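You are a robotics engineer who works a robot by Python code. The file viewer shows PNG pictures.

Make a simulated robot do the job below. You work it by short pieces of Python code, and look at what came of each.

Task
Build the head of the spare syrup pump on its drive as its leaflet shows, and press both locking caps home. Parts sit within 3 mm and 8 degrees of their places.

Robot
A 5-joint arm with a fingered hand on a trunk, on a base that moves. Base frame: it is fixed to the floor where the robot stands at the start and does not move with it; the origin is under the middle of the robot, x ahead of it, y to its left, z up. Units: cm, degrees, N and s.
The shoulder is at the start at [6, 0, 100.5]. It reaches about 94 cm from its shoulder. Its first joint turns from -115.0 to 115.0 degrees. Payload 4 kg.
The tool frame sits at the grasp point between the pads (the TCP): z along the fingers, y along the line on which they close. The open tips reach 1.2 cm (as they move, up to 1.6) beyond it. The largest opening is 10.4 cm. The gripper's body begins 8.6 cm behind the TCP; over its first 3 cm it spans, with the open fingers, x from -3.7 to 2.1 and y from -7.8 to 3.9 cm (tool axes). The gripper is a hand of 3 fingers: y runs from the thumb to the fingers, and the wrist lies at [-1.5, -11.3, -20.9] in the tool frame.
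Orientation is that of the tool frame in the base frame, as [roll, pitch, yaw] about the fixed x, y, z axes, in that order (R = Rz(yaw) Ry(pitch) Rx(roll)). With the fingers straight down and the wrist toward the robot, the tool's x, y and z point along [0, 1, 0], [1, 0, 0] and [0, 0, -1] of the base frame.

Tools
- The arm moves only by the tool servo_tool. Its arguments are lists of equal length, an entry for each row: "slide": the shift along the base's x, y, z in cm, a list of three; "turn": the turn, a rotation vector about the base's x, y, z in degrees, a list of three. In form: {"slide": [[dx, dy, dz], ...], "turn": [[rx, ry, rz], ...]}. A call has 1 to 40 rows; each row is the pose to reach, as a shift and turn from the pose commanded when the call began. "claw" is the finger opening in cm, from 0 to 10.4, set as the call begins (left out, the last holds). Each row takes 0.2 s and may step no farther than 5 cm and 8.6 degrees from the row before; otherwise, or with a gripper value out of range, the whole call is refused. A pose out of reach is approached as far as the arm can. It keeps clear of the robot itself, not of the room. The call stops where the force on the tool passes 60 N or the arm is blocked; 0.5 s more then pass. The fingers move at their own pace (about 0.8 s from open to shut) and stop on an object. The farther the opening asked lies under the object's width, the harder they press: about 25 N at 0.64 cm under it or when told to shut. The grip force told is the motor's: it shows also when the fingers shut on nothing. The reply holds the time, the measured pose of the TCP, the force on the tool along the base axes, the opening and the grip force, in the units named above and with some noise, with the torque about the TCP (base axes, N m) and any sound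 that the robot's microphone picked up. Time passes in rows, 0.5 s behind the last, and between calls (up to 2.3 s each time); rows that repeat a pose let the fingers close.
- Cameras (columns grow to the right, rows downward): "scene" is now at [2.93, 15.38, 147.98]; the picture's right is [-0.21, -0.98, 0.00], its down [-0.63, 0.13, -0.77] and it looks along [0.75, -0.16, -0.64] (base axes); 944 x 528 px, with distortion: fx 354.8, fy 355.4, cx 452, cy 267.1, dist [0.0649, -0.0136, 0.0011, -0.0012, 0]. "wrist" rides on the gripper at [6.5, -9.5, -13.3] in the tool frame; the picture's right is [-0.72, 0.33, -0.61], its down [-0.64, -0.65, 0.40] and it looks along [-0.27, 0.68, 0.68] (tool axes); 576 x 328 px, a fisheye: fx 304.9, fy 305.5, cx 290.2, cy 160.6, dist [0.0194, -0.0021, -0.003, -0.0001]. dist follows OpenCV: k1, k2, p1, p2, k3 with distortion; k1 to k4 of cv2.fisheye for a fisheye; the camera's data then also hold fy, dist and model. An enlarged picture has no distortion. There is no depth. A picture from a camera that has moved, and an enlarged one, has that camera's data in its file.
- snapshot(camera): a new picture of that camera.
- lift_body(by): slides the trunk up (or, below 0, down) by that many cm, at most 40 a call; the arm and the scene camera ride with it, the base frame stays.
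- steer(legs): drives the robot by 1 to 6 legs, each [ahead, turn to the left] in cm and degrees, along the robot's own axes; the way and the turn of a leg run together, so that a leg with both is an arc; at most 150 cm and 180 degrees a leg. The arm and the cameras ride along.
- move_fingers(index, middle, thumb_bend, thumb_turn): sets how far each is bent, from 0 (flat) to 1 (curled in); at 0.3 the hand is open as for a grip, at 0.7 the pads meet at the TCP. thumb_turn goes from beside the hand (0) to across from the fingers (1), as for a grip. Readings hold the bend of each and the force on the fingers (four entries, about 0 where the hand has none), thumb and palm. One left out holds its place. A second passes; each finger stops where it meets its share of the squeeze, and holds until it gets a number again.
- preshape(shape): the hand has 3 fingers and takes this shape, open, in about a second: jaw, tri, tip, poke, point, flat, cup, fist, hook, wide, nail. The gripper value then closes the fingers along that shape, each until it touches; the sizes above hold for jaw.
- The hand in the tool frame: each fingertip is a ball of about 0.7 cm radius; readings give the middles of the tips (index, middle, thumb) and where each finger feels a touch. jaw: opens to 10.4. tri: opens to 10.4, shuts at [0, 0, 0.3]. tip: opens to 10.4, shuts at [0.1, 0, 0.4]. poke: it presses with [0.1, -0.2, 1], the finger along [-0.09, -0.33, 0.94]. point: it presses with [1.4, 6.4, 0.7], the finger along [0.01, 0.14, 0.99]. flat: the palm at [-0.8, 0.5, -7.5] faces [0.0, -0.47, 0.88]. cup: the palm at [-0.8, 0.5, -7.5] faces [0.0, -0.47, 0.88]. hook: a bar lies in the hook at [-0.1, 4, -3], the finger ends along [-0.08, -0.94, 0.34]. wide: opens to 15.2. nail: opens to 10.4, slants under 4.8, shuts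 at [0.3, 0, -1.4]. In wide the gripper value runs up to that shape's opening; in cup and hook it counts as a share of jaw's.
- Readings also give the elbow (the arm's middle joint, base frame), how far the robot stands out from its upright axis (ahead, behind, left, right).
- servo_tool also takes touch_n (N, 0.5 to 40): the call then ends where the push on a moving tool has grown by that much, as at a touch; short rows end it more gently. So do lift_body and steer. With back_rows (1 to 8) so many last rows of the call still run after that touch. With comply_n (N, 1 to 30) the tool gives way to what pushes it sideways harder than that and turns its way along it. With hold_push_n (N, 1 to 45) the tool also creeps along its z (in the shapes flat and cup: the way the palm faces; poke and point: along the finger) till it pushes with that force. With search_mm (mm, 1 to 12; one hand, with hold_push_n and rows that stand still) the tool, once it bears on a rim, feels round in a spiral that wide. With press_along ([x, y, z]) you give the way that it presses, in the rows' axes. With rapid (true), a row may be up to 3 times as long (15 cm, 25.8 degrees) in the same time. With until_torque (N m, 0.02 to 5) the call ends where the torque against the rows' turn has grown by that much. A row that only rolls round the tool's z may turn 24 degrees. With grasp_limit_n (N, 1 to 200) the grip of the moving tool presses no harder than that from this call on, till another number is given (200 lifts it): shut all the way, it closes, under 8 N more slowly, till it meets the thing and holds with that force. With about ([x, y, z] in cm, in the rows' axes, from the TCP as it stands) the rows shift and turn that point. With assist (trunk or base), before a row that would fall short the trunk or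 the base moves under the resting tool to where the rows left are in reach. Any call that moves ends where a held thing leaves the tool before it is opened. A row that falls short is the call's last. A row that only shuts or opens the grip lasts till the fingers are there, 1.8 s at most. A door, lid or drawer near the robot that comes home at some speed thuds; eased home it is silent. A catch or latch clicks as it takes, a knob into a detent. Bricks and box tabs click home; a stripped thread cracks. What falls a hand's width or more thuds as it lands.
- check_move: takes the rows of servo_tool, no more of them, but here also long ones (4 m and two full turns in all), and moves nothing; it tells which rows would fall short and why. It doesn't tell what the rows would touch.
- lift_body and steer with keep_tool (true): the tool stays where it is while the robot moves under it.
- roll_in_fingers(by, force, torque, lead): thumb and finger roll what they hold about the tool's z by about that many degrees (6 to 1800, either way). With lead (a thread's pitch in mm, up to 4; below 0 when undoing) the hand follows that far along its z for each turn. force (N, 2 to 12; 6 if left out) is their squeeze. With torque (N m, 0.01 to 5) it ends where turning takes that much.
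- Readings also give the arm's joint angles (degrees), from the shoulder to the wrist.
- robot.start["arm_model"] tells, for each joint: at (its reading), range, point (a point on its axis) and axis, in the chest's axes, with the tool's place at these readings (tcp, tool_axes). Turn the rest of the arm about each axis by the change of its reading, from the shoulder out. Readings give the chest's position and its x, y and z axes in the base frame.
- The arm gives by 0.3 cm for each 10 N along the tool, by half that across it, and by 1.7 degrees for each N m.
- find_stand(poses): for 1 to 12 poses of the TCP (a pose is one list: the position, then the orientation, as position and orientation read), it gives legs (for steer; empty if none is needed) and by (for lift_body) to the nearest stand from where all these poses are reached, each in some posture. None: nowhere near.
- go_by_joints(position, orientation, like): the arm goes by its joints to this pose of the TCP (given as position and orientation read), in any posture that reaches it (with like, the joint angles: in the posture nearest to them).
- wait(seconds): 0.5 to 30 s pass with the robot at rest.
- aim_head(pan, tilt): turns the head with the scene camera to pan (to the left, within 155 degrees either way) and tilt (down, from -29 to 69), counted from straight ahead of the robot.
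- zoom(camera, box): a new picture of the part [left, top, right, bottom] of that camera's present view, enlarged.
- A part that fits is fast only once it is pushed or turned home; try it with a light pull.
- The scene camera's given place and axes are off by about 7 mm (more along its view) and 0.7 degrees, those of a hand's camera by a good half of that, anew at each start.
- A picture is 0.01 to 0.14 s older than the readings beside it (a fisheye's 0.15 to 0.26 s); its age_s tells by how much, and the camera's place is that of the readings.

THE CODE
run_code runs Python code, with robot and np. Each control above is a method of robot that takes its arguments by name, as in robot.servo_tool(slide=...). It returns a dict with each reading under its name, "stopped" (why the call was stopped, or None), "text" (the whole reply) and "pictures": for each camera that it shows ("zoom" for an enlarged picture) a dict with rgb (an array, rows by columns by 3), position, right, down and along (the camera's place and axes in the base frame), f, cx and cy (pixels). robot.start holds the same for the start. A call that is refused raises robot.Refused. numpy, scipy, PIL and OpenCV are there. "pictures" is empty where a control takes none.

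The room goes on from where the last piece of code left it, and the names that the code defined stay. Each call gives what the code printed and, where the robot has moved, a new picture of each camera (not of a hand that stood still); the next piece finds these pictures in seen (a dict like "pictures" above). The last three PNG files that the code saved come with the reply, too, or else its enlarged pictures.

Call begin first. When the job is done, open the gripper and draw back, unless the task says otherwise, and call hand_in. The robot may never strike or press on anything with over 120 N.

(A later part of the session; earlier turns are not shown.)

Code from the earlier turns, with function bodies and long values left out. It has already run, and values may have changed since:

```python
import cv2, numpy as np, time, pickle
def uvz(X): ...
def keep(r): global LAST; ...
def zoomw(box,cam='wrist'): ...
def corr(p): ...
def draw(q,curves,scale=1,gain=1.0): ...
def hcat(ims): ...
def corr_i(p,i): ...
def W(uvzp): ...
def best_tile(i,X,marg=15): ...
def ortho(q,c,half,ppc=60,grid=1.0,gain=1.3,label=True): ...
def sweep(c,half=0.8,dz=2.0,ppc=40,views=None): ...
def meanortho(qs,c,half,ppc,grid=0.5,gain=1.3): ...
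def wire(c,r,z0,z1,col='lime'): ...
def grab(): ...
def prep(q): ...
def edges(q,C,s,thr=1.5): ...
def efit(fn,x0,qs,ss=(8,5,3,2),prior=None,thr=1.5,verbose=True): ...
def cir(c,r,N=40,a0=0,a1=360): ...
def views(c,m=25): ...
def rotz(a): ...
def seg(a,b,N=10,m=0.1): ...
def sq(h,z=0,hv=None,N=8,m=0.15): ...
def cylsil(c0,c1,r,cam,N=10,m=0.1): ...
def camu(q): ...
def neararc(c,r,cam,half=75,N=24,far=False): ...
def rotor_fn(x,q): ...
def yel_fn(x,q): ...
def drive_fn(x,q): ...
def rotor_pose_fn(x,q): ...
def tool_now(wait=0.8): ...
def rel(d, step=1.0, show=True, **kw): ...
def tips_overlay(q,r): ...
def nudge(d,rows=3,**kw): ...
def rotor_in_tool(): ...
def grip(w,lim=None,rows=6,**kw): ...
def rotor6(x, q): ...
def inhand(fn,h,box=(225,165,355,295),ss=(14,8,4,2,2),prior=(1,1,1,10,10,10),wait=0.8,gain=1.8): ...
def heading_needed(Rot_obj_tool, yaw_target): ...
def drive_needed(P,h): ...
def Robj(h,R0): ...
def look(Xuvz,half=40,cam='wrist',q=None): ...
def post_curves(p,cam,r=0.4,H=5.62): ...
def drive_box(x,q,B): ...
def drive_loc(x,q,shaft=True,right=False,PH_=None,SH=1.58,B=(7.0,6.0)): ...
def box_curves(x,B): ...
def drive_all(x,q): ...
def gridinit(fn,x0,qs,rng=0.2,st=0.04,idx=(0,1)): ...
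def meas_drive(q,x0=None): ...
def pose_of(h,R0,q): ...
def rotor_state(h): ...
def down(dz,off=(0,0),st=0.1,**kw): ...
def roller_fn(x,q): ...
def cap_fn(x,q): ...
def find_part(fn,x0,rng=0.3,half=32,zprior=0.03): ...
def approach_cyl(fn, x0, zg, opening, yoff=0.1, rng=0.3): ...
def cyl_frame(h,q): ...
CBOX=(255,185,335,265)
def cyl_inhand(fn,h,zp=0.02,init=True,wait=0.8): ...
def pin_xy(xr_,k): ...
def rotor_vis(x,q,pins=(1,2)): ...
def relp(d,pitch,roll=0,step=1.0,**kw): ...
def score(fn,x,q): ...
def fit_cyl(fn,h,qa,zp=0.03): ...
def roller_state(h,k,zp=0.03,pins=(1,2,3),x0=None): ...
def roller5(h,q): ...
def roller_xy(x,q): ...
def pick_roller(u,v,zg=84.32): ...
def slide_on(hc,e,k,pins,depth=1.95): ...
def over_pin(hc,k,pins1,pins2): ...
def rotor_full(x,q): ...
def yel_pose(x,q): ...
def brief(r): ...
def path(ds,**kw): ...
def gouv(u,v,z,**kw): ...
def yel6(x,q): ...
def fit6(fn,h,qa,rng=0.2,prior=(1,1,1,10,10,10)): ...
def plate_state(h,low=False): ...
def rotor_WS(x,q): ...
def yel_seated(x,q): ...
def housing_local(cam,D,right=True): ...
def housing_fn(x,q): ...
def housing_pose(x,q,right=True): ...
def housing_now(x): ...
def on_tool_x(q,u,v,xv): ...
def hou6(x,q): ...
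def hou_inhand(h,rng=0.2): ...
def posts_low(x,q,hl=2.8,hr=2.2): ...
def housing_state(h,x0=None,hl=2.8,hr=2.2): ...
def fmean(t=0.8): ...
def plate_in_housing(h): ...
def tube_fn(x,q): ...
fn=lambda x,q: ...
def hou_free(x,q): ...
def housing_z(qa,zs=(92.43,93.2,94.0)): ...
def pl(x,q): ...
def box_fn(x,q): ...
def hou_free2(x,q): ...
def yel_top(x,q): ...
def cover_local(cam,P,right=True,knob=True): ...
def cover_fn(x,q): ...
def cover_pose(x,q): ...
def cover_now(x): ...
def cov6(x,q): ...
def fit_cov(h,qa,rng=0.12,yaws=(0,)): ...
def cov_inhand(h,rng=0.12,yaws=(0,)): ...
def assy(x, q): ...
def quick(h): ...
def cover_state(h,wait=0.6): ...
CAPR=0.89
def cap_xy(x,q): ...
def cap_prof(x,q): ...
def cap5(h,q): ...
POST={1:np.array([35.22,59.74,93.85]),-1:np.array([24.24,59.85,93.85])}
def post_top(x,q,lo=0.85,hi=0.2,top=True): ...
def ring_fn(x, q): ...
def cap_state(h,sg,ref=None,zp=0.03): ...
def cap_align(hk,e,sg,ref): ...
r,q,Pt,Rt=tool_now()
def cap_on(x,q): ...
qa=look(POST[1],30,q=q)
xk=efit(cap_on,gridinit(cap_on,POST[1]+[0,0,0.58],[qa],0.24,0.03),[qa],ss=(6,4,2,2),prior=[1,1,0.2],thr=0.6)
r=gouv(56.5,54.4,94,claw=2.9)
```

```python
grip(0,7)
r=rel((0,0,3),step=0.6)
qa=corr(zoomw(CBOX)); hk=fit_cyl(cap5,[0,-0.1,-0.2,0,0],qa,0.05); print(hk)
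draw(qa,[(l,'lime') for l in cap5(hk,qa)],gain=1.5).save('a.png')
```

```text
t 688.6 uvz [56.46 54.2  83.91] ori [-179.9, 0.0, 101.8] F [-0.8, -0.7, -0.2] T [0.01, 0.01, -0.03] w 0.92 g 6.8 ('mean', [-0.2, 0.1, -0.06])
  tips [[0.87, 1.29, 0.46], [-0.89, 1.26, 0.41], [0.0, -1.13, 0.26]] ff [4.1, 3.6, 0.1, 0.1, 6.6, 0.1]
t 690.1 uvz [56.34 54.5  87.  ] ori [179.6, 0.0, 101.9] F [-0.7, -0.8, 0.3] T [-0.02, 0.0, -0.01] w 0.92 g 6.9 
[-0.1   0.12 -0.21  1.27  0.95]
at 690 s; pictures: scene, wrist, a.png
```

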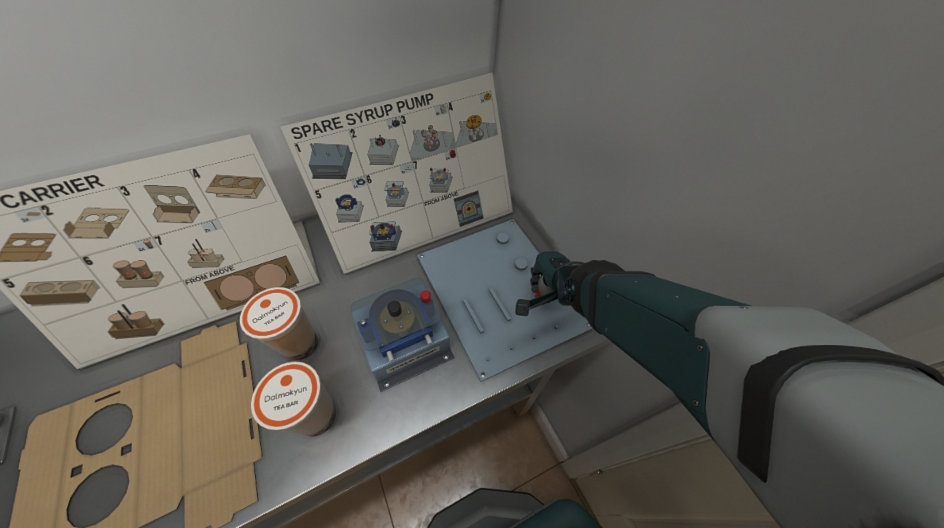

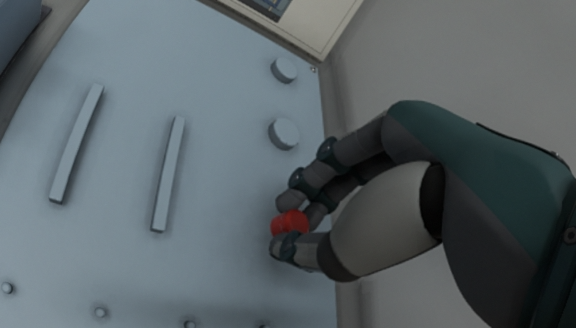

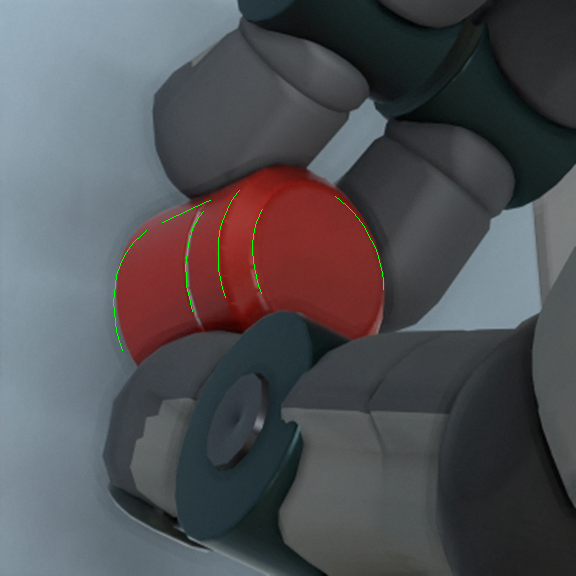

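```python
gouv(56.4,54.4,99.5)
gouv(40,59.9,99.5)
gouv(24.2,59.9,99.5)
gouv(24.2,59.9,97.0,touch_n=3)
hk,e,ref=cap_state(hk,-1)
```

```text
t 692.3 uvz [56.37 54.13 99.38] ori [180.0, 0.0, 101.9] F [0.1, 0.0, 0.1] T [0.0, -0.01, 0.0] w 0.86 g 6.8 
t 694.7 uvz [40.1  60.06 99.66] ori [-180.0, 0.0, 120.2] F [1.0, 0.2, 0.2] T [-0.02, 0.03, 0.04] w 0.95 g 7.4 
t 697.2 uvz [24.43 59.87 99.53] ori [-179.9, 0.1, 137.1] F [0.3, -0.4, -0.3] T [-0.03, 0.01, -0.02] w 0.95 g 7.2 
t 699.4 uvz [24.01 59.7  96.93] ori [-180.0, -0.1, 137.2] F [0.4, -0.4, -0.2] T [0.02, 0.05, -0.03] w 0.83 g 7.4 
h [-0.07  0.18 -0.2  -2.14  0.53] housing [29.64 59.68 92.6  -0.57] ref [-0.03 -0.    0.  ] cap bottom - post top [-0.2   0.22  1.73] tilt [ 0.87 -1.99] F [0.3, -0.5, -0.6]
at 700 s; pictures: scene, wrist, a.png
```

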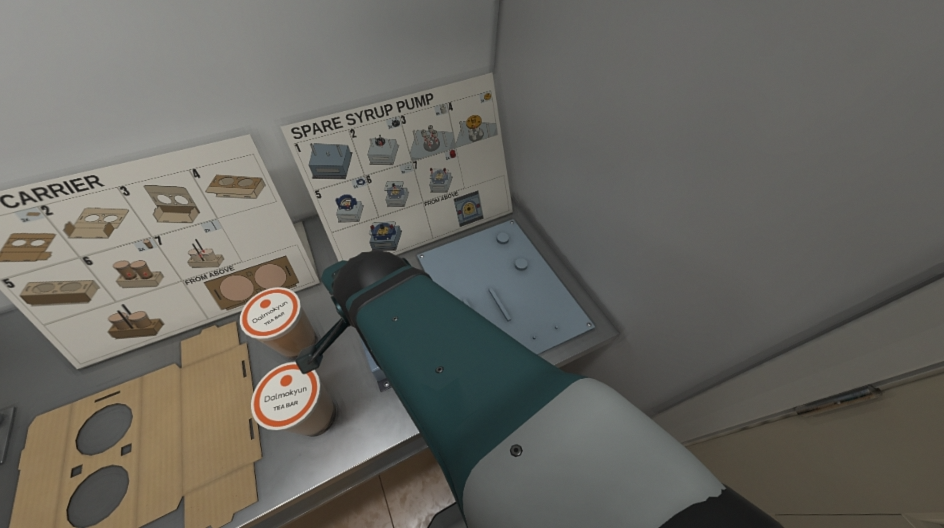

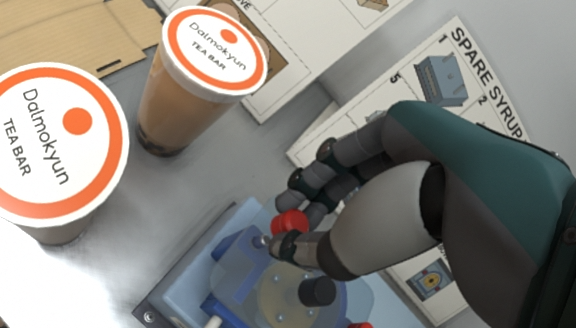

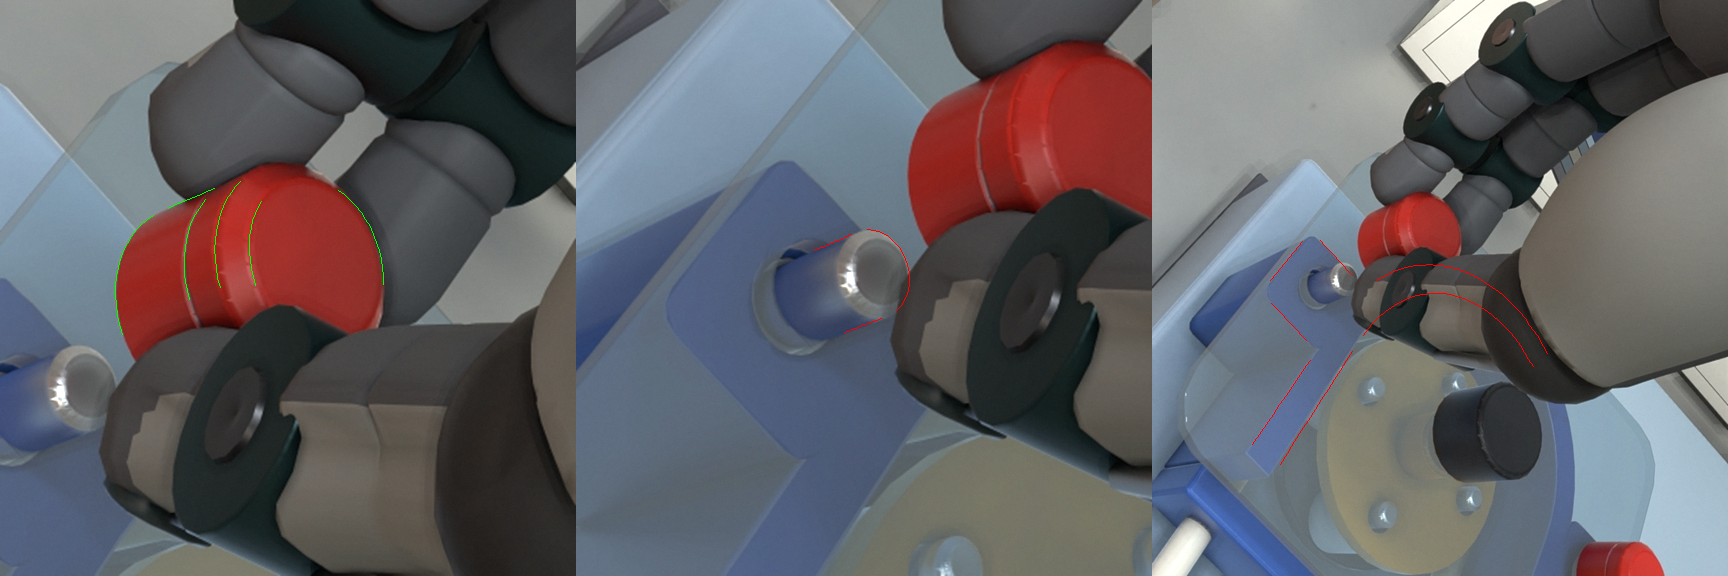

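```python
hk,e=cap_align(hk,e,-1,ref)
```

```text
t 701.5 uvz [24.2  59.69 95.55] ori [-180.0, 0.0, 137.2] F [0.3, 0.4, 0.3] T [-0.01, 0.0, -0.02] w 0.83 g 7.3 
h [-0.05  0.2  -0.18 -2.38 -0.92] housing [29.79 59.8  92.45 -0.56] ref [-0.03 -0.    0.  ] cap bottom - post top [-0.05  0.05  0.52] tilt [-0.65 -2.52] F [-0.6, -0.3, -0.2]
h [-0.06  0.2  -0.17 -2.43 -0.98] housing [29.82 59.68 92.53 -0.59] ref [-0.03 -0.    0.  ] cap bottom - post top [-0.06  0.06  0.29] tilt [-0.66 -2.59] F [-0.2, 0.7, 0.9]
h [-0.06  0.21 -0.16 -2.46 -0.94] housing [29.73 59.84 92.49 -0.54] ref [-0.03 -0.    0.  ] cap bottom - post top [ 0.03 -0.07  0.33] tilt [-0.62 -2.55] F [-0.9, -0.1, 0.2]
h [-0.06  0.22 -0.15 -2.37 -0.9 ] housing [29.73 59.82 92.51 -0.74] ref [-0.03 -0.    0.  ] cap bottom - post top [0.03 0.01 0.28] tilt [-0.6  -2.45] F [0.6, 1.0, -0.2]
at 707 s; pictures: scene, wrist, a.png
```

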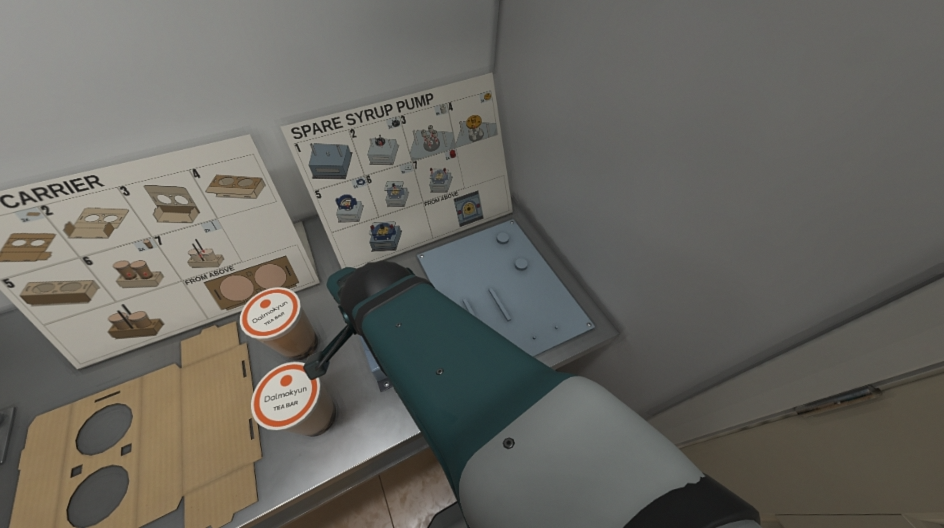

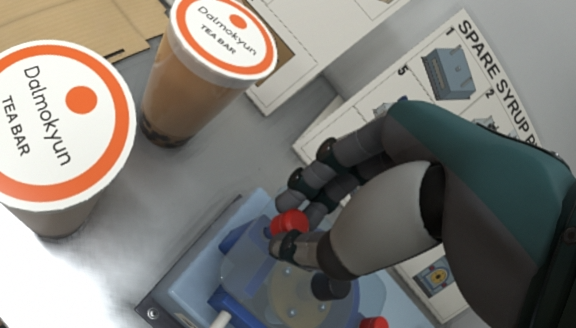

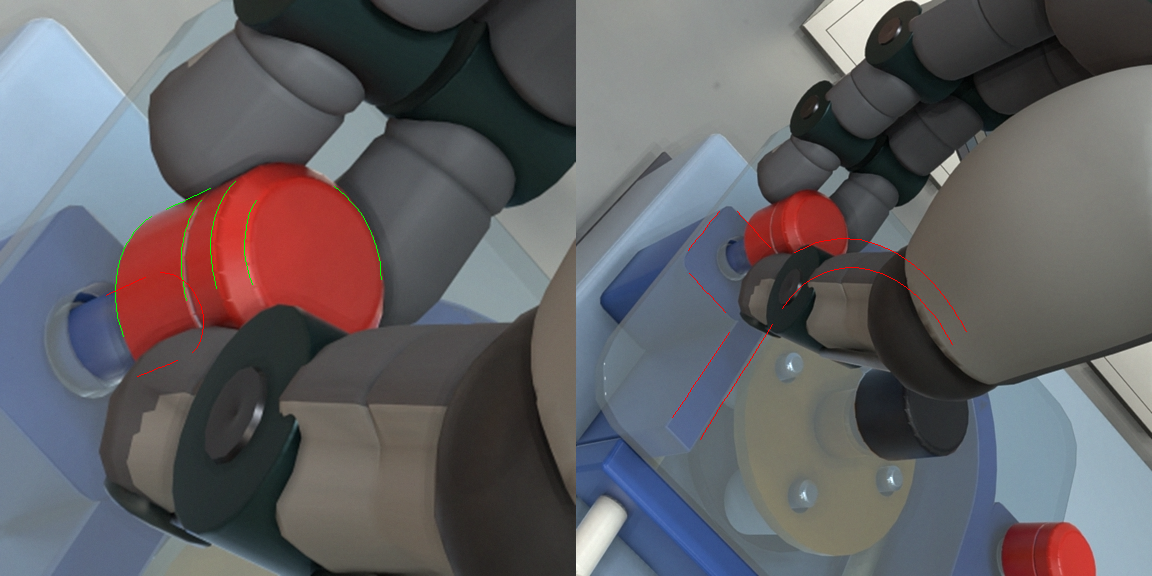

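```python
r=down(e[2]+1.1,st=0.06,touch_n=3); print(r['stopped'])
hk,e,_=cap_state(hk,-1,ref)
```

```text
t 711.8 uvz [24.27 59.56 94.09] ori [-180.0, 0.0, 137.2] F [0.8, 1.0, 0.7] T [0.01, 0.01, -0.01] w 0.84 g 6.7 
None
h [-0.07  0.25 -0.15 -2.56 -0.7 ] housing [29.61 59.75 92.52 -0.88] ref [-0.03 -0.    0.  ] cap bottom - post top [ 0.04  0.15 -1.16] tilt [-0.29 -2.71] F [-0.5, 0.8, -0.4]
at 713 s; pictures: scene, wrist, a.png
```

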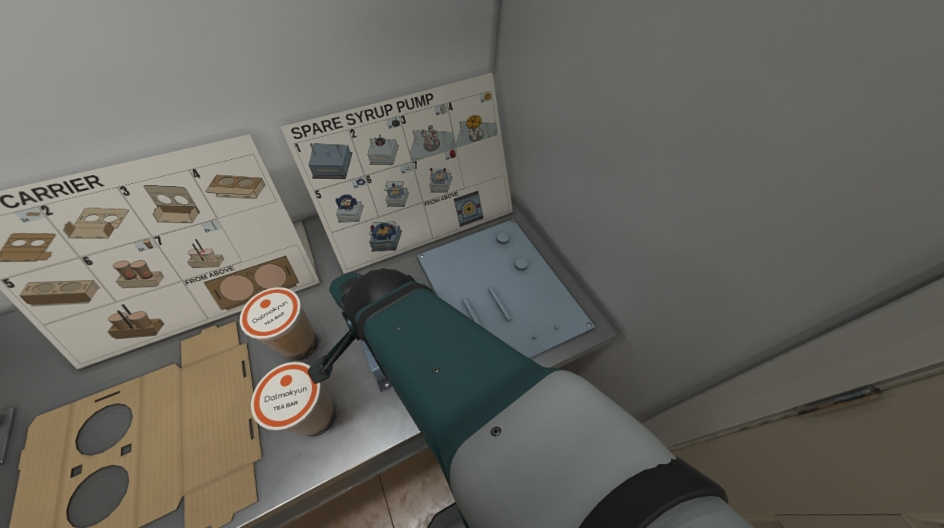

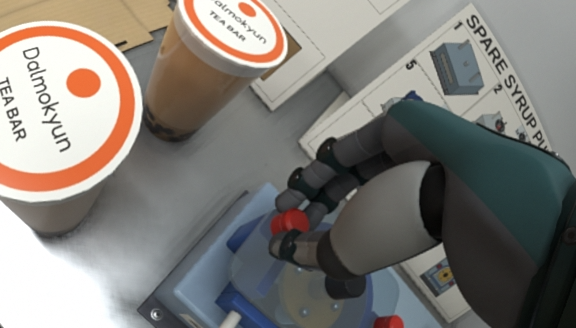

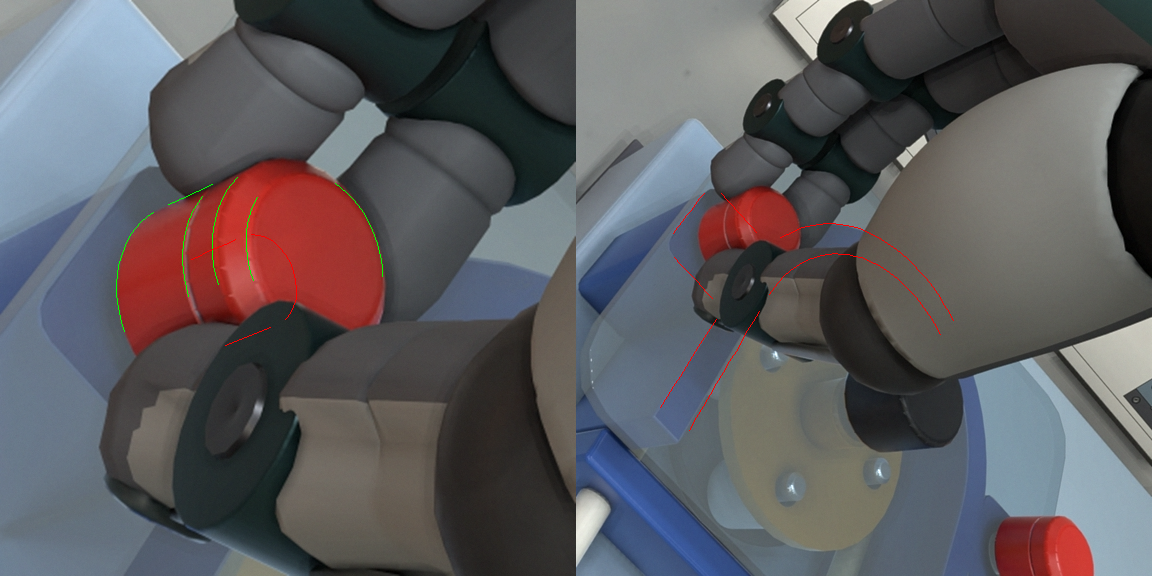

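```python
r=down(0.5,st=0.04,touch_n=3); print(r['stopped'])
nudge((0,0,0.04))
grip(2.9)
rel((0,0,4.5),step=0.8)
o=[]
r,q,Pt,Rt=tool_now()
for sg in (-1,):
    qa=look(POST[sg],30,q=q)
    xc=efit(cap_on,gridinit(cap_on,POST[sg]+[0,0,0.58],[qa],0.24,0.03),[qa],ss=(5,3,2),prior=[1,1,0.3],thr=0.8)
    print(sg,xc); o.append(draw(qa,[(l,'lime') for l in cap_on(xc,qa)],gain=1.3))
hcat(o).save('a.png')
```

```text
t 714.8 uvz [24.23 59.63 94.23] ori [-180.0, 0.0, 137.2] F [0.2, 0.8, 1.4] T [-0.01, 0.01, 0.0] w 0.84 g 7.2 
   !! ["stopped in row 8: the force on the tool changed by as much as was asked; the commanded pose now lies on the row's line, as far along as the tool got"]
stopped in row 8: the force on the tool changed by as much as was asked; the commanded pose now lies on the row's line, as far along as the tool got
t 717.5 uvz [24.23 59.65 94.19] ori [-180.0, 0.0, 137.2] F [0.5, 0.2, -0.4] T [0.03, 0.02, -0.01] w 2.93 g 0.1 ('mean', [0.11, -0.03, 0.5])
  tips [[0.93, 2.25, 0.4], [-0.93, 2.2, 0.42], [0.04, -2.26, 0.32]] ff [0.0, 0.0, 0.0, 0.0, 0.0, 0.1]
t 719.2 uvz [24.2  59.57 98.55] ori [-179.9, 0.0, 137.1] F [0.1, -0.4, -0.2] T [-0.01, 0.0, 0.02] w 2.93 g 0.0 
fit [24.213, 59.797, 94.594] n 47 med 0.25
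-1 [24.21 59.8  94.59]
at 720 s; pictures: scene, wrist, a.png
```

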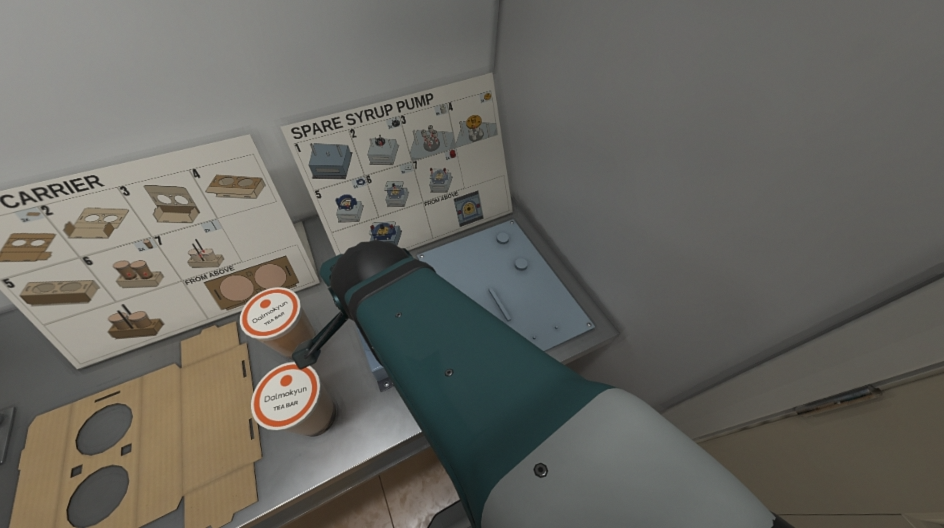

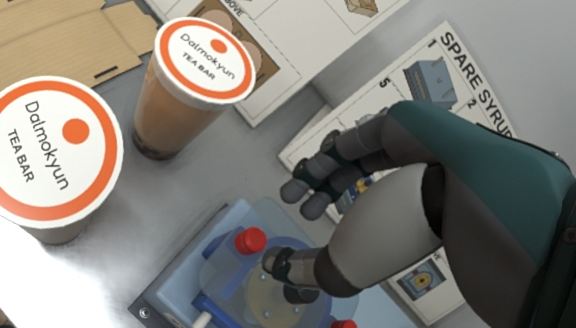

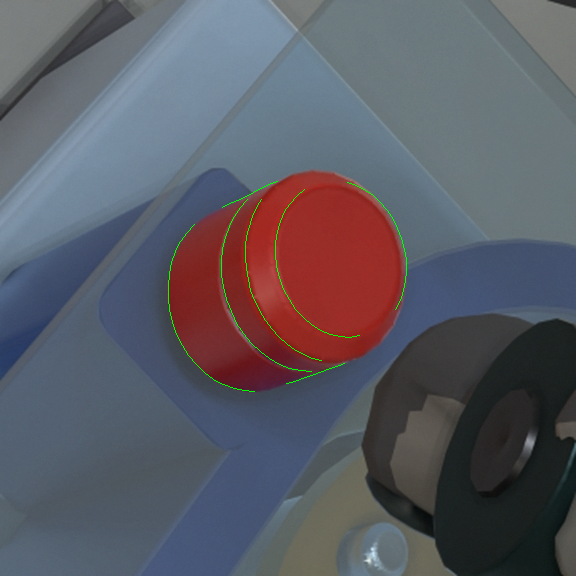

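```python
gouv(24.2,59.8,100.5)
r=keep(robot.preshape(shape='poke')); brief(r); print(r['fingertips'])
r,q,Pt,Rt=tool_now()
tip=np.array(r['fingertips'][0]); print(tip, uvz(Pt+Rt@tip))
qa=look(POST[-1],30,q=q)
xc=efit(cap_on,gridinit(cap_on,POST[-1]+[0,0,0.58],[qa],0.24,0.03),[qa],ss=(5,3,2),prior=[1,1,0.1],thr=0.8)
draw(qa,[(l,'lime') for l in cap_on(xc,qa)],gain=1.3).save('a.png')
```

```text
t 721.1 uvz [ 24.19  59.75 100.45] ori [-180.0, 0.2, 137.0] F [-0.4, 0.8, 0.1] T [0.02, 0.02, 0.0] w 2.93 g 0.2 
t 722.7 uvz [ 24.2   59.72 100.44] ori [-180.0, 0.2, 137.0] F [0.7, 0.6, 0.4] T [0.0, -0.01, 0.0] w 0.01 g 0.1 
[[0.2, 0.32, 0.43], [-0.89, -0.32, -4.03], [0.97, 0.08, -3.92]]
[ 0.17 -0.05  0.25] [ 24.25  59.8  100.21]
fit [24.245, 59.664, 94.528] n 48 med 0.31
at 723 s; pictures: scene, wrist, a.png
```

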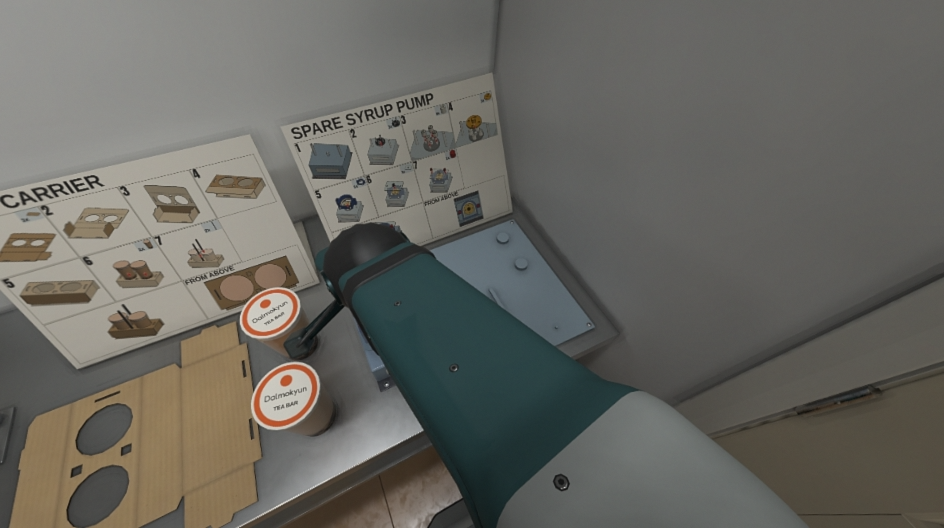

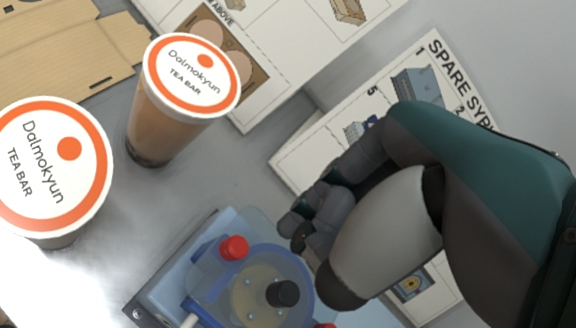

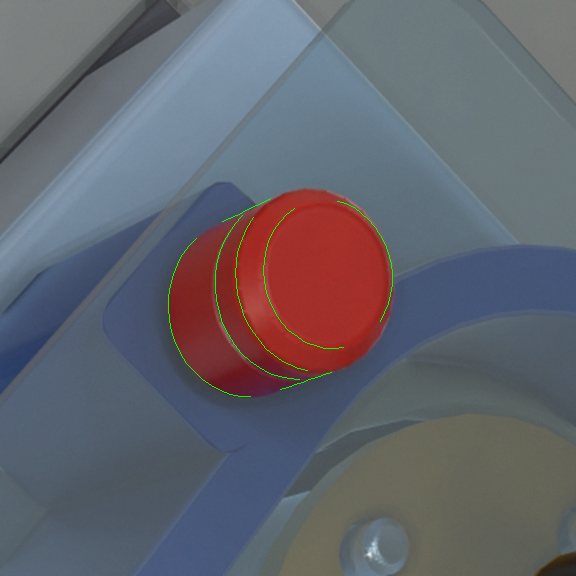

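```python
def poke_align(sg,ztip):
    r,q,Pt,Rt=tool_now()
    tip=np.array([0.2,0.0,0.3]); T=uvz(Pt+Rt@tip)
    qa=look(POST[sg]+[0,0,0.8],32,q=q)
    xc=efit(cap_on,gridinit(cap_on,POST[sg]+[0,0,0.58],[qa],0.24,0.03),[qa],ss=(5,3,2),prior=[1,1,0.1],thr=0.8)
    print('tip',T,'cap',xc,'tips',r['fingertips'][0])
    draw(qa,[(l,'lime') for l in cap_on(xc,qa)]+tips_overlay(qa,r),gain=1.3).save('a.png')
    return np.array([xc[0]-T[0],xc[1]-T[1],ztip-T[2]])
d=poke_align(-1,96.1)
rel(d,step=0.6,touch_n=3)
d=poke_align(-1,96.1); print(d)
```

```text
fit [24.245, 59.666, 94.522] n 52 med 0.26
tip [ 24.21  59.84 100.16] cap [24.25 59.67 94.52] tips [0.19, 0.09, 0.34]
t 726.5 uvz [24.09 59.55 96.36] ori [-179.9, 0.1, 137.2] F [0.5, 0.7, -0.6] T [0.01, 0.02, -0.04] w 0.01 g 0.1 
fit [24.118, 59.835, 94.448] n 53 med 0.28
tip [23.88 59.7  96.09] cap [24.12 59.84 94.45] tips [0.19, 0.09, 0.34]
[0.23 0.13 0.01]
at 727 s; pictures: scene, wrist, a.png
```

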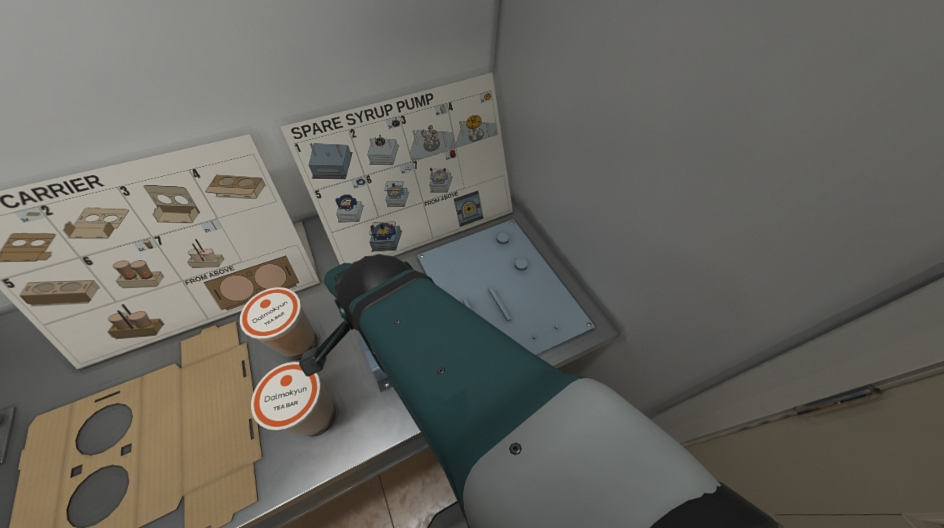

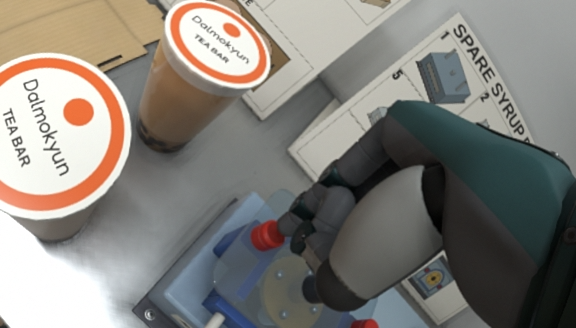

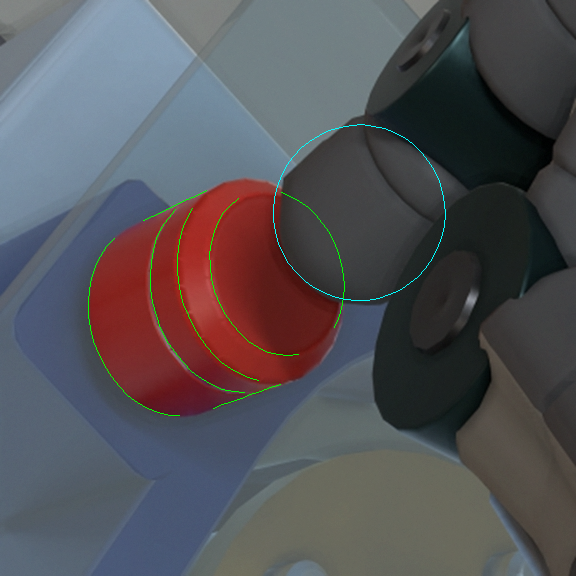

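```python
nudge((d[0],d[1],0),touch_n=3)
d=poke_align(-1,96.1); print(d)
off=(d[0]*0.7,d[1]*0.7) if np.hypot(d[0],d[1])>0.1 else (0,0)
r=down(1.3,off=off,st=0.08,touch_n=3); print(r['fingertips'][0], r['finger forces'])
r=down(1.2,st=0.05,touch_n=12); print(r['fingertips'][0], r['finger forces'])
d=poke_align(-1,96.1)
```

```text
fit [24.381, 59.873, 94.298] n 60 med 0.32
tip [24.36 59.76 96.19] cap [24.38 59.87 94.3 ] tips [0.19, 0.09, 0.34]
[ 0.02  0.11 -0.09]
t 732.5 uvz [24.5  59.84 95.54] ori [-180.0, 0.2, 137.1] F [0.0, 0.1, 1.0] T [0.0, -0.01, -0.01] w 0.01 g 0.0 
   !! ["stopped in row 15: the force on the tool changed by as much as was asked; the commanded pose now lies on the row's line, as far along as the tool got"]
[0.17, 0.03, 0.33] [1.1, 0.0, 0.1, 0.0, 0.1, 0.0]
t 736.0 uvz [24.48 60.03 95.8 ] ori [179.2, 0.3, 137.0] F [-1.0, -1.6, 4.2] T [0.03, -0.02, 0.03] w 0.01 g 0.0 
   !! ['heard: snap', "stopped in row 15: the force on the tool changed by as much as was asked; the commanded pose now lies on the row's line, as far along as the tool got"]
[0.2, 0.13, 0.31] [3.8, 0.0, 0.1, 0.0, 0.0, 0.0]
fit [24.268, 59.88, 94.472] n 55 med 0.34
tip [24.32 59.92 95.38] cap [24.27 59.88 94.47] tips [0.2, 0.13, 0.31]
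at 737 s; pictures: scene, wrist, a.png
```

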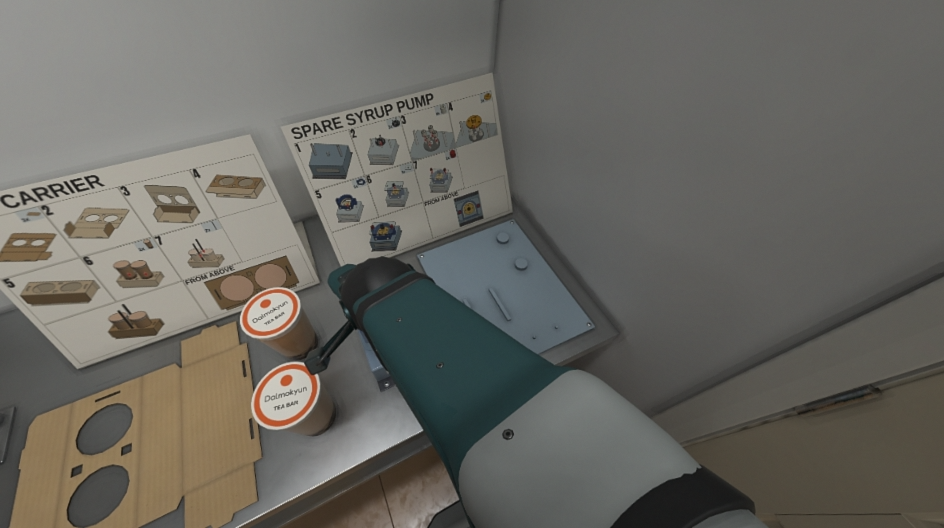

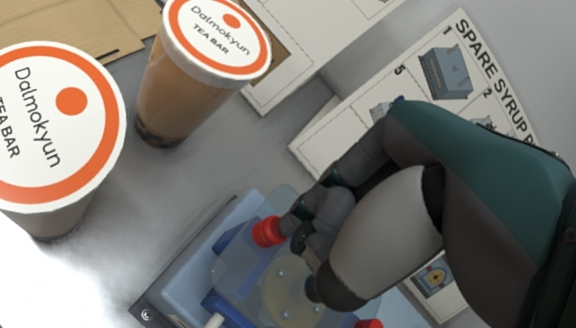

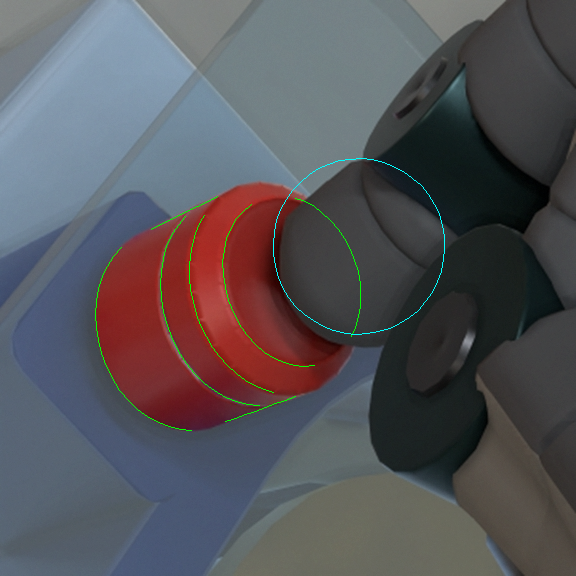

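```python
r=down(1.2,st=0.05,touch_n=16); print(r['fingertips'][0], r['finger forces'])
rel((0,0,4),step=0.8)
gouv(35.1,59.65,99.5)
d=poke_align(1,96.1)
rel(d,step=0.6,touch_n=3)
d=poke_align(1,96.1); print(d)
```

```text
t 741.1 uvz [24.48 59.97 95.51] ori [179.1, 0.1, 137.0] F [0.5, 0.8, 1.5] T [0.02, 0.0, -0.01] w 0.01 g 0.1 
   !! ["stopped in row 19: the force on the tool changed by as much as was asked; the commanded pose now lies on the row's line, as far along as the tool got"]
[0.16, 0.72, 0.51] [2.2, 0.0, 0.0, 0.0, 0.0, 0.0]
t 743.1 uvz [24.44 59.82 99.53] ori [-179.3, 0.1, 136.9] F [0.1, 0.4, -0.6] T [-0.04, -0.02, 0.01] w 0.01 g 0.0 
t 745.2 uvz [35.15 59.9  99.52] ori [180.0, 0.0, 125.7] F [0.9, 0.3, 0.0] T [-0.01, 0.02, 0.0] w 0.01 g 0.1 
fit [35.319, 59.772, 94.422] n 57 med 0.14
tip [34.89 60.08 99.22] cap [35.32 59.77 94.42] tips [0.15, -0.05, 0.29]
t 747.6 uvz [35.41 59.49 96.51] ori [180.0, 0.0, 125.2] F [-0.3, -0.3, 0.6] T [0.01, -0.05, -0.01] w 0.01 g 0.0 
fit [35.274, 59.559, 94.385] n 45 med 0.24
tip [35.3  59.43 96.08] cap [35.27 59.56 94.39] tips [0.15, -0.05, 0.29]
[-0.02  0.13  0.02]
at 748 s; pictures: scene, wrist, a.png
```

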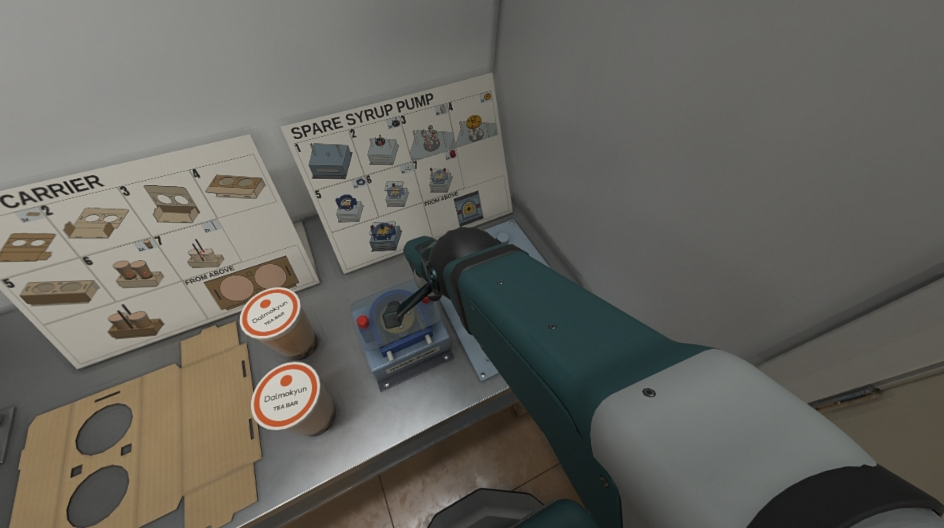

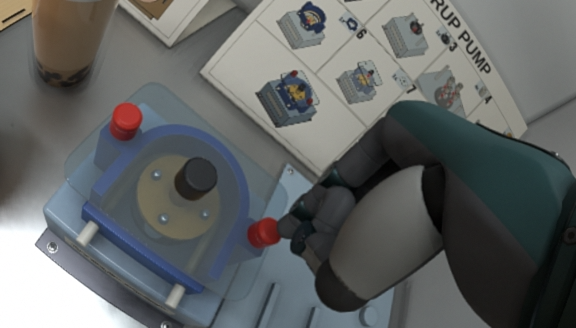

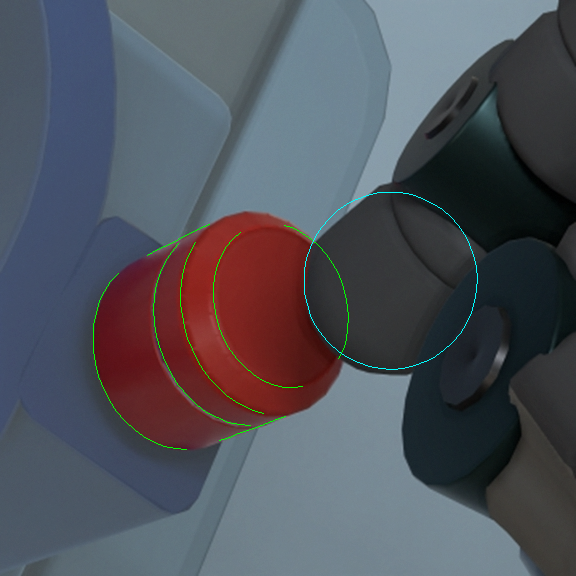

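```python
r=down(1.3,off=(d[0]*0.7,d[1]*0.7),st=0.08,touch_n=3); print(r['fingertips'][0], r['finger forces'])
r=down(1.2,st=0.05,touch_n=12); print(r['fingertips'][0], r['finger forces'])
d=poke_align(1,96.1)
```

```text
t 751.9 uvz [35.43 59.42 95.59] ori [179.9, 0.0, 125.2] F [0.4, 0.8, 0.8] T [0.01, -0.02, 0.01] w 0.01 g 0.0 
   !! ["stopped in row 15: the force on the tool changed by as much as was asked; the commanded pose now lies on the row's line, as far along as the tool got"]
[0.21, -0.04, 0.35] [0.7, 0.0, 0.0, 0.1, 0.1, 0.0]
t 755.4 uvz [35.49 59.5  95.7 ] ori [179.9, -0.1, 125.0] F [-1.4, 1.4, 3.8] T [0.0, 0.0, 0.0] w 0.01 g 0.1 
   !! ['heard: snap', "stopped in row 15: the force on the tool changed by as much as was asked; the commanded pose now lies on the row's line, as far along as the tool got"]
[0.22, 0.46, 0.39] [4.3, 0.1, 0.0, 0.0, 0.1, 0.0]
fit [35.211, 59.814, 94.45] n 50 med 0.25
tip [35.32 59.75 95.32] cap [35.21 59.81 94.45] tips [0.19, 0.09, 0.33]
at 756 s; pictures: scene, wrist, a.png
```

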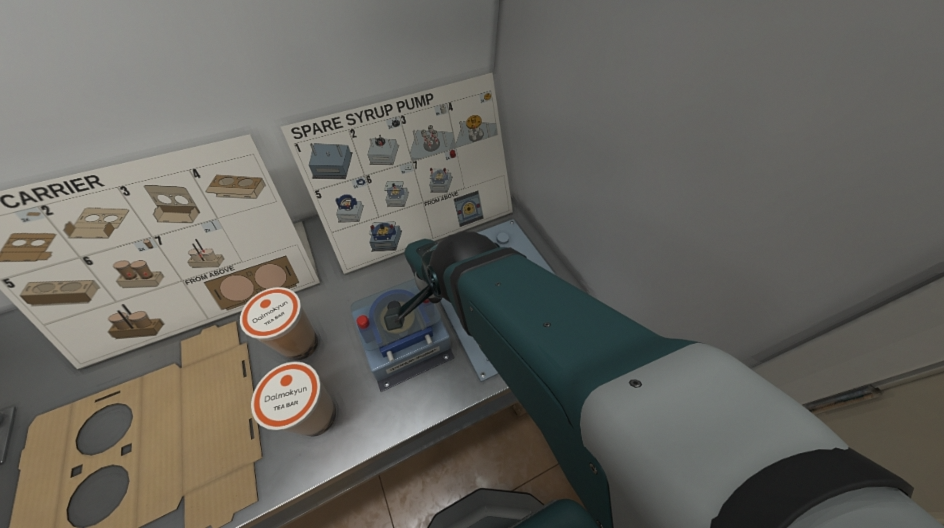

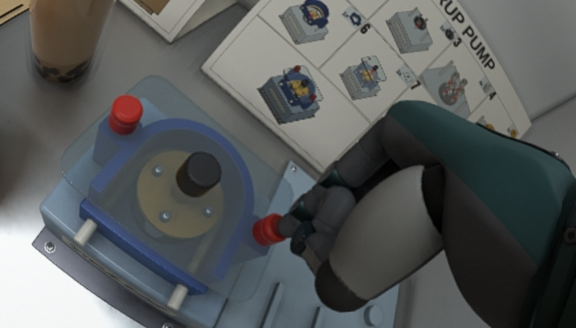

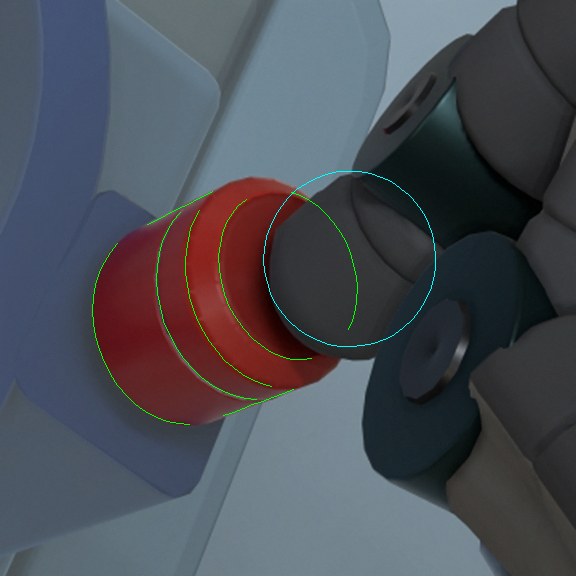

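```python
rel((0,0,5),step=0.8)
r=keep(robot.preshape(shape='tri')); brief(r)
grip(2.9,5)
def pull_test(sg):
    gouv(POST[sg][0],POST[sg][1],99,claw=2.9)
    def meas():
        r,q,Pt,Rt=tool_now()
        qa=look(POST[sg]+[0,0,0.3],34,q=q)
        xc=efit(cap_on,gridinit(cap_on,POST[sg]+[0,0,0.58],[qa],0.24,0.03),[qa],ss=(5,3,2),prior=[1,1,0.1],thr=0.8)
        return xc,uvz(Pt),qa,r
    xc,T,qa,r=meas()
    rel((xc[0]-T[0],xc[1]-T[1],94.4-T[2]),step=0.5,touch_n=3)
    for i in range(2):
        xc,T,qa,r=meas(); d=np.array([xc[0]-T[0],xc[1]-T[1],xc[2]-0.1-T[2]]); print('d',d)
        if np.hypot(d[0],d[1])<0.1: break
        nudge((d[0]*0.85,d[1]*0.85,0),touch_n=3)
    o=[draw(qa,[(l,'lime') for l in cap_on(xc,qa)]+tips_overlay(qa,r),gain=1.3)]
    return o
o=pull_test(1); hcat(o).save('a.png')
```

```text
t 758.1 uvz [ 35.43  59.55 100.52] ori [-179.9, -0.1, 125.1] F [0.5, -0.5, -0.1] T [0.02, 0.02, 0.01] w 0.01 g 0.0 
t 759.0 uvz [ 35.44  59.54 100.54] ori [-179.9, -0.1, 125.0] F [-0.2, 0.5, -0.3] T [0.01, 0.03, 0.02] w 9.58 g 0.1 
t 761.5 uvz [ 35.44  59.54 100.54] ori [-179.9, -0.1, 125.0] F [-0.2, -0.6, 1.0] T [-0.02, 0.01, -0.01] w 2.73 g 0.0 ('mean', [0.06, -0.13, 0.1])
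  tips [[0.96, 2.13, 0.41], [-0.9, 2.18, 0.41], [0.05, -2.17, 0.36]] ff [0.0, 0.0, 0.0, 0.0, 0.1, 0.0]
t 762.7 uvz [35.28 59.74 99.03] ori [-180.0, 0.1, 125.5] F [0.0, 0.2, 1.1] T [-0.03, -0.03, -0.02] w 2.73 g 0.1 
fit [35.324, 59.818, 94.378] n 49 med 0.4
t 766.0 uvz [35.37 59.58 94.52] ori [180.0, 0.1, 125.4] F [0.3, -0.4, 0.6] T [0.0, -0.02, 0.01] w 2.73 g 0.1 
fit [35.34, 59.766, 94.471] n 48 med 0.29
d [-0.07  0.   -0.15]
at 767 s; pictures: scene, wrist, a.png
```

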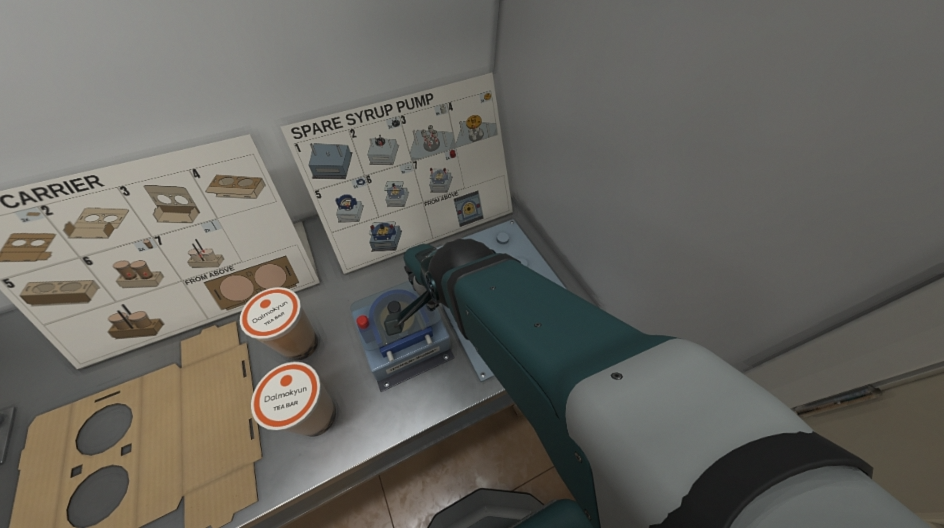

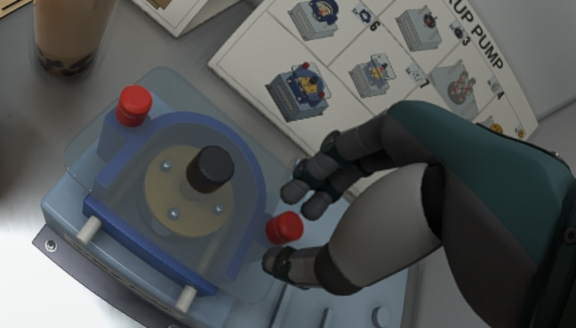

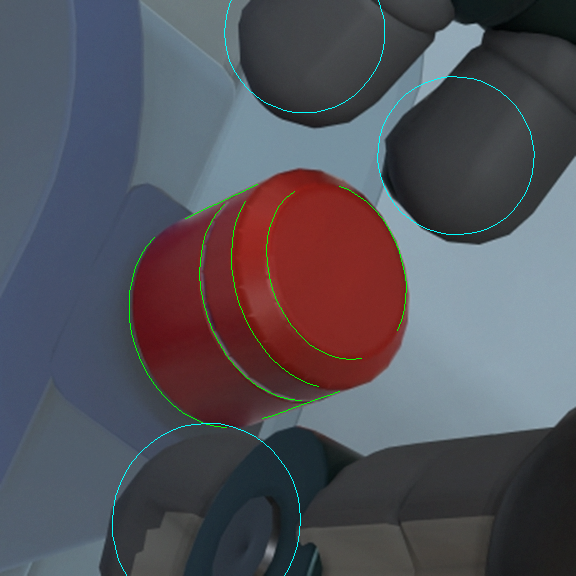

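```python
nudge((-0.03,0,-0.2),touch_n=3)
def tug():
    grip(0,5)
    r=path([(0,0,0.03*(i+1)) for i in range(14)],touch_n=2); print('stopped:',r['stopped'])
    qa=corr(zoomw(CBOX))
    grip(2.9)
    rel((0,0,5),step=0.8)
    return draw(qa,[],gain=1.3)
im=tug(); im.save('a.png')
```

```text
t 769.7 uvz [35.24 59.73 94.23] ori [180.0, 0.0, 125.4] F [1.9, 0.4, -0.9] T [0.03, -0.01, -0.02] w 0.83 g 4.4 ('mean', [0.89, 0.58, 0.15])
  tips [[1.05, 1.05, 0.46], [-0.91, 1.11, 0.36], [-0.02, -1.54, 0.33]] ff [4.3, 2.1, 0.1, 0.0, 4.4, 0.1]
t 772.1 uvz [35.21 59.72 94.28] ori [180.0, 0.0, 125.4] F [3.4, 1.3, 0.0] T [0.07, -0.02, 0.04] w 0.72 g 5.4 
   !! ["stopped in row 10: the force on the tool changed by as much as was asked; the commanded pose now lies on the row's line, as far along as the tool got"]
stopped: stopped in row 10: the force on the tool changed by as much as was asked; the commanded pose now lies on the row's line, as far along as the tool got
t 774.3 uvz [35.2  59.71 94.25] ori [180.0, 0.0, 125.5] F [-0.5, 1.2, -0.2] T [-0.02, 0.0, -0.01] w 2.7 g 0.1 ('mean', [0.51, 0.17, -0.15])
  tips [[0.93, 2.17, 0.42], [-0.97, 2.12, 0.48], [-0.02, -2.25, 0.31]] ff [0.0, 0.0, 0.0, 0.1, 0.0, 0.0]
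t 776.1 uvz [35.21 59.72 99.27] ori [180.0, 0.2, 125.5] F [0.0, -1.2, 0.6] T [-0.01, 0.0, 0.0] w 2.7 g 0.0
at 776 s; pictures: scene, wrist, a.png
```

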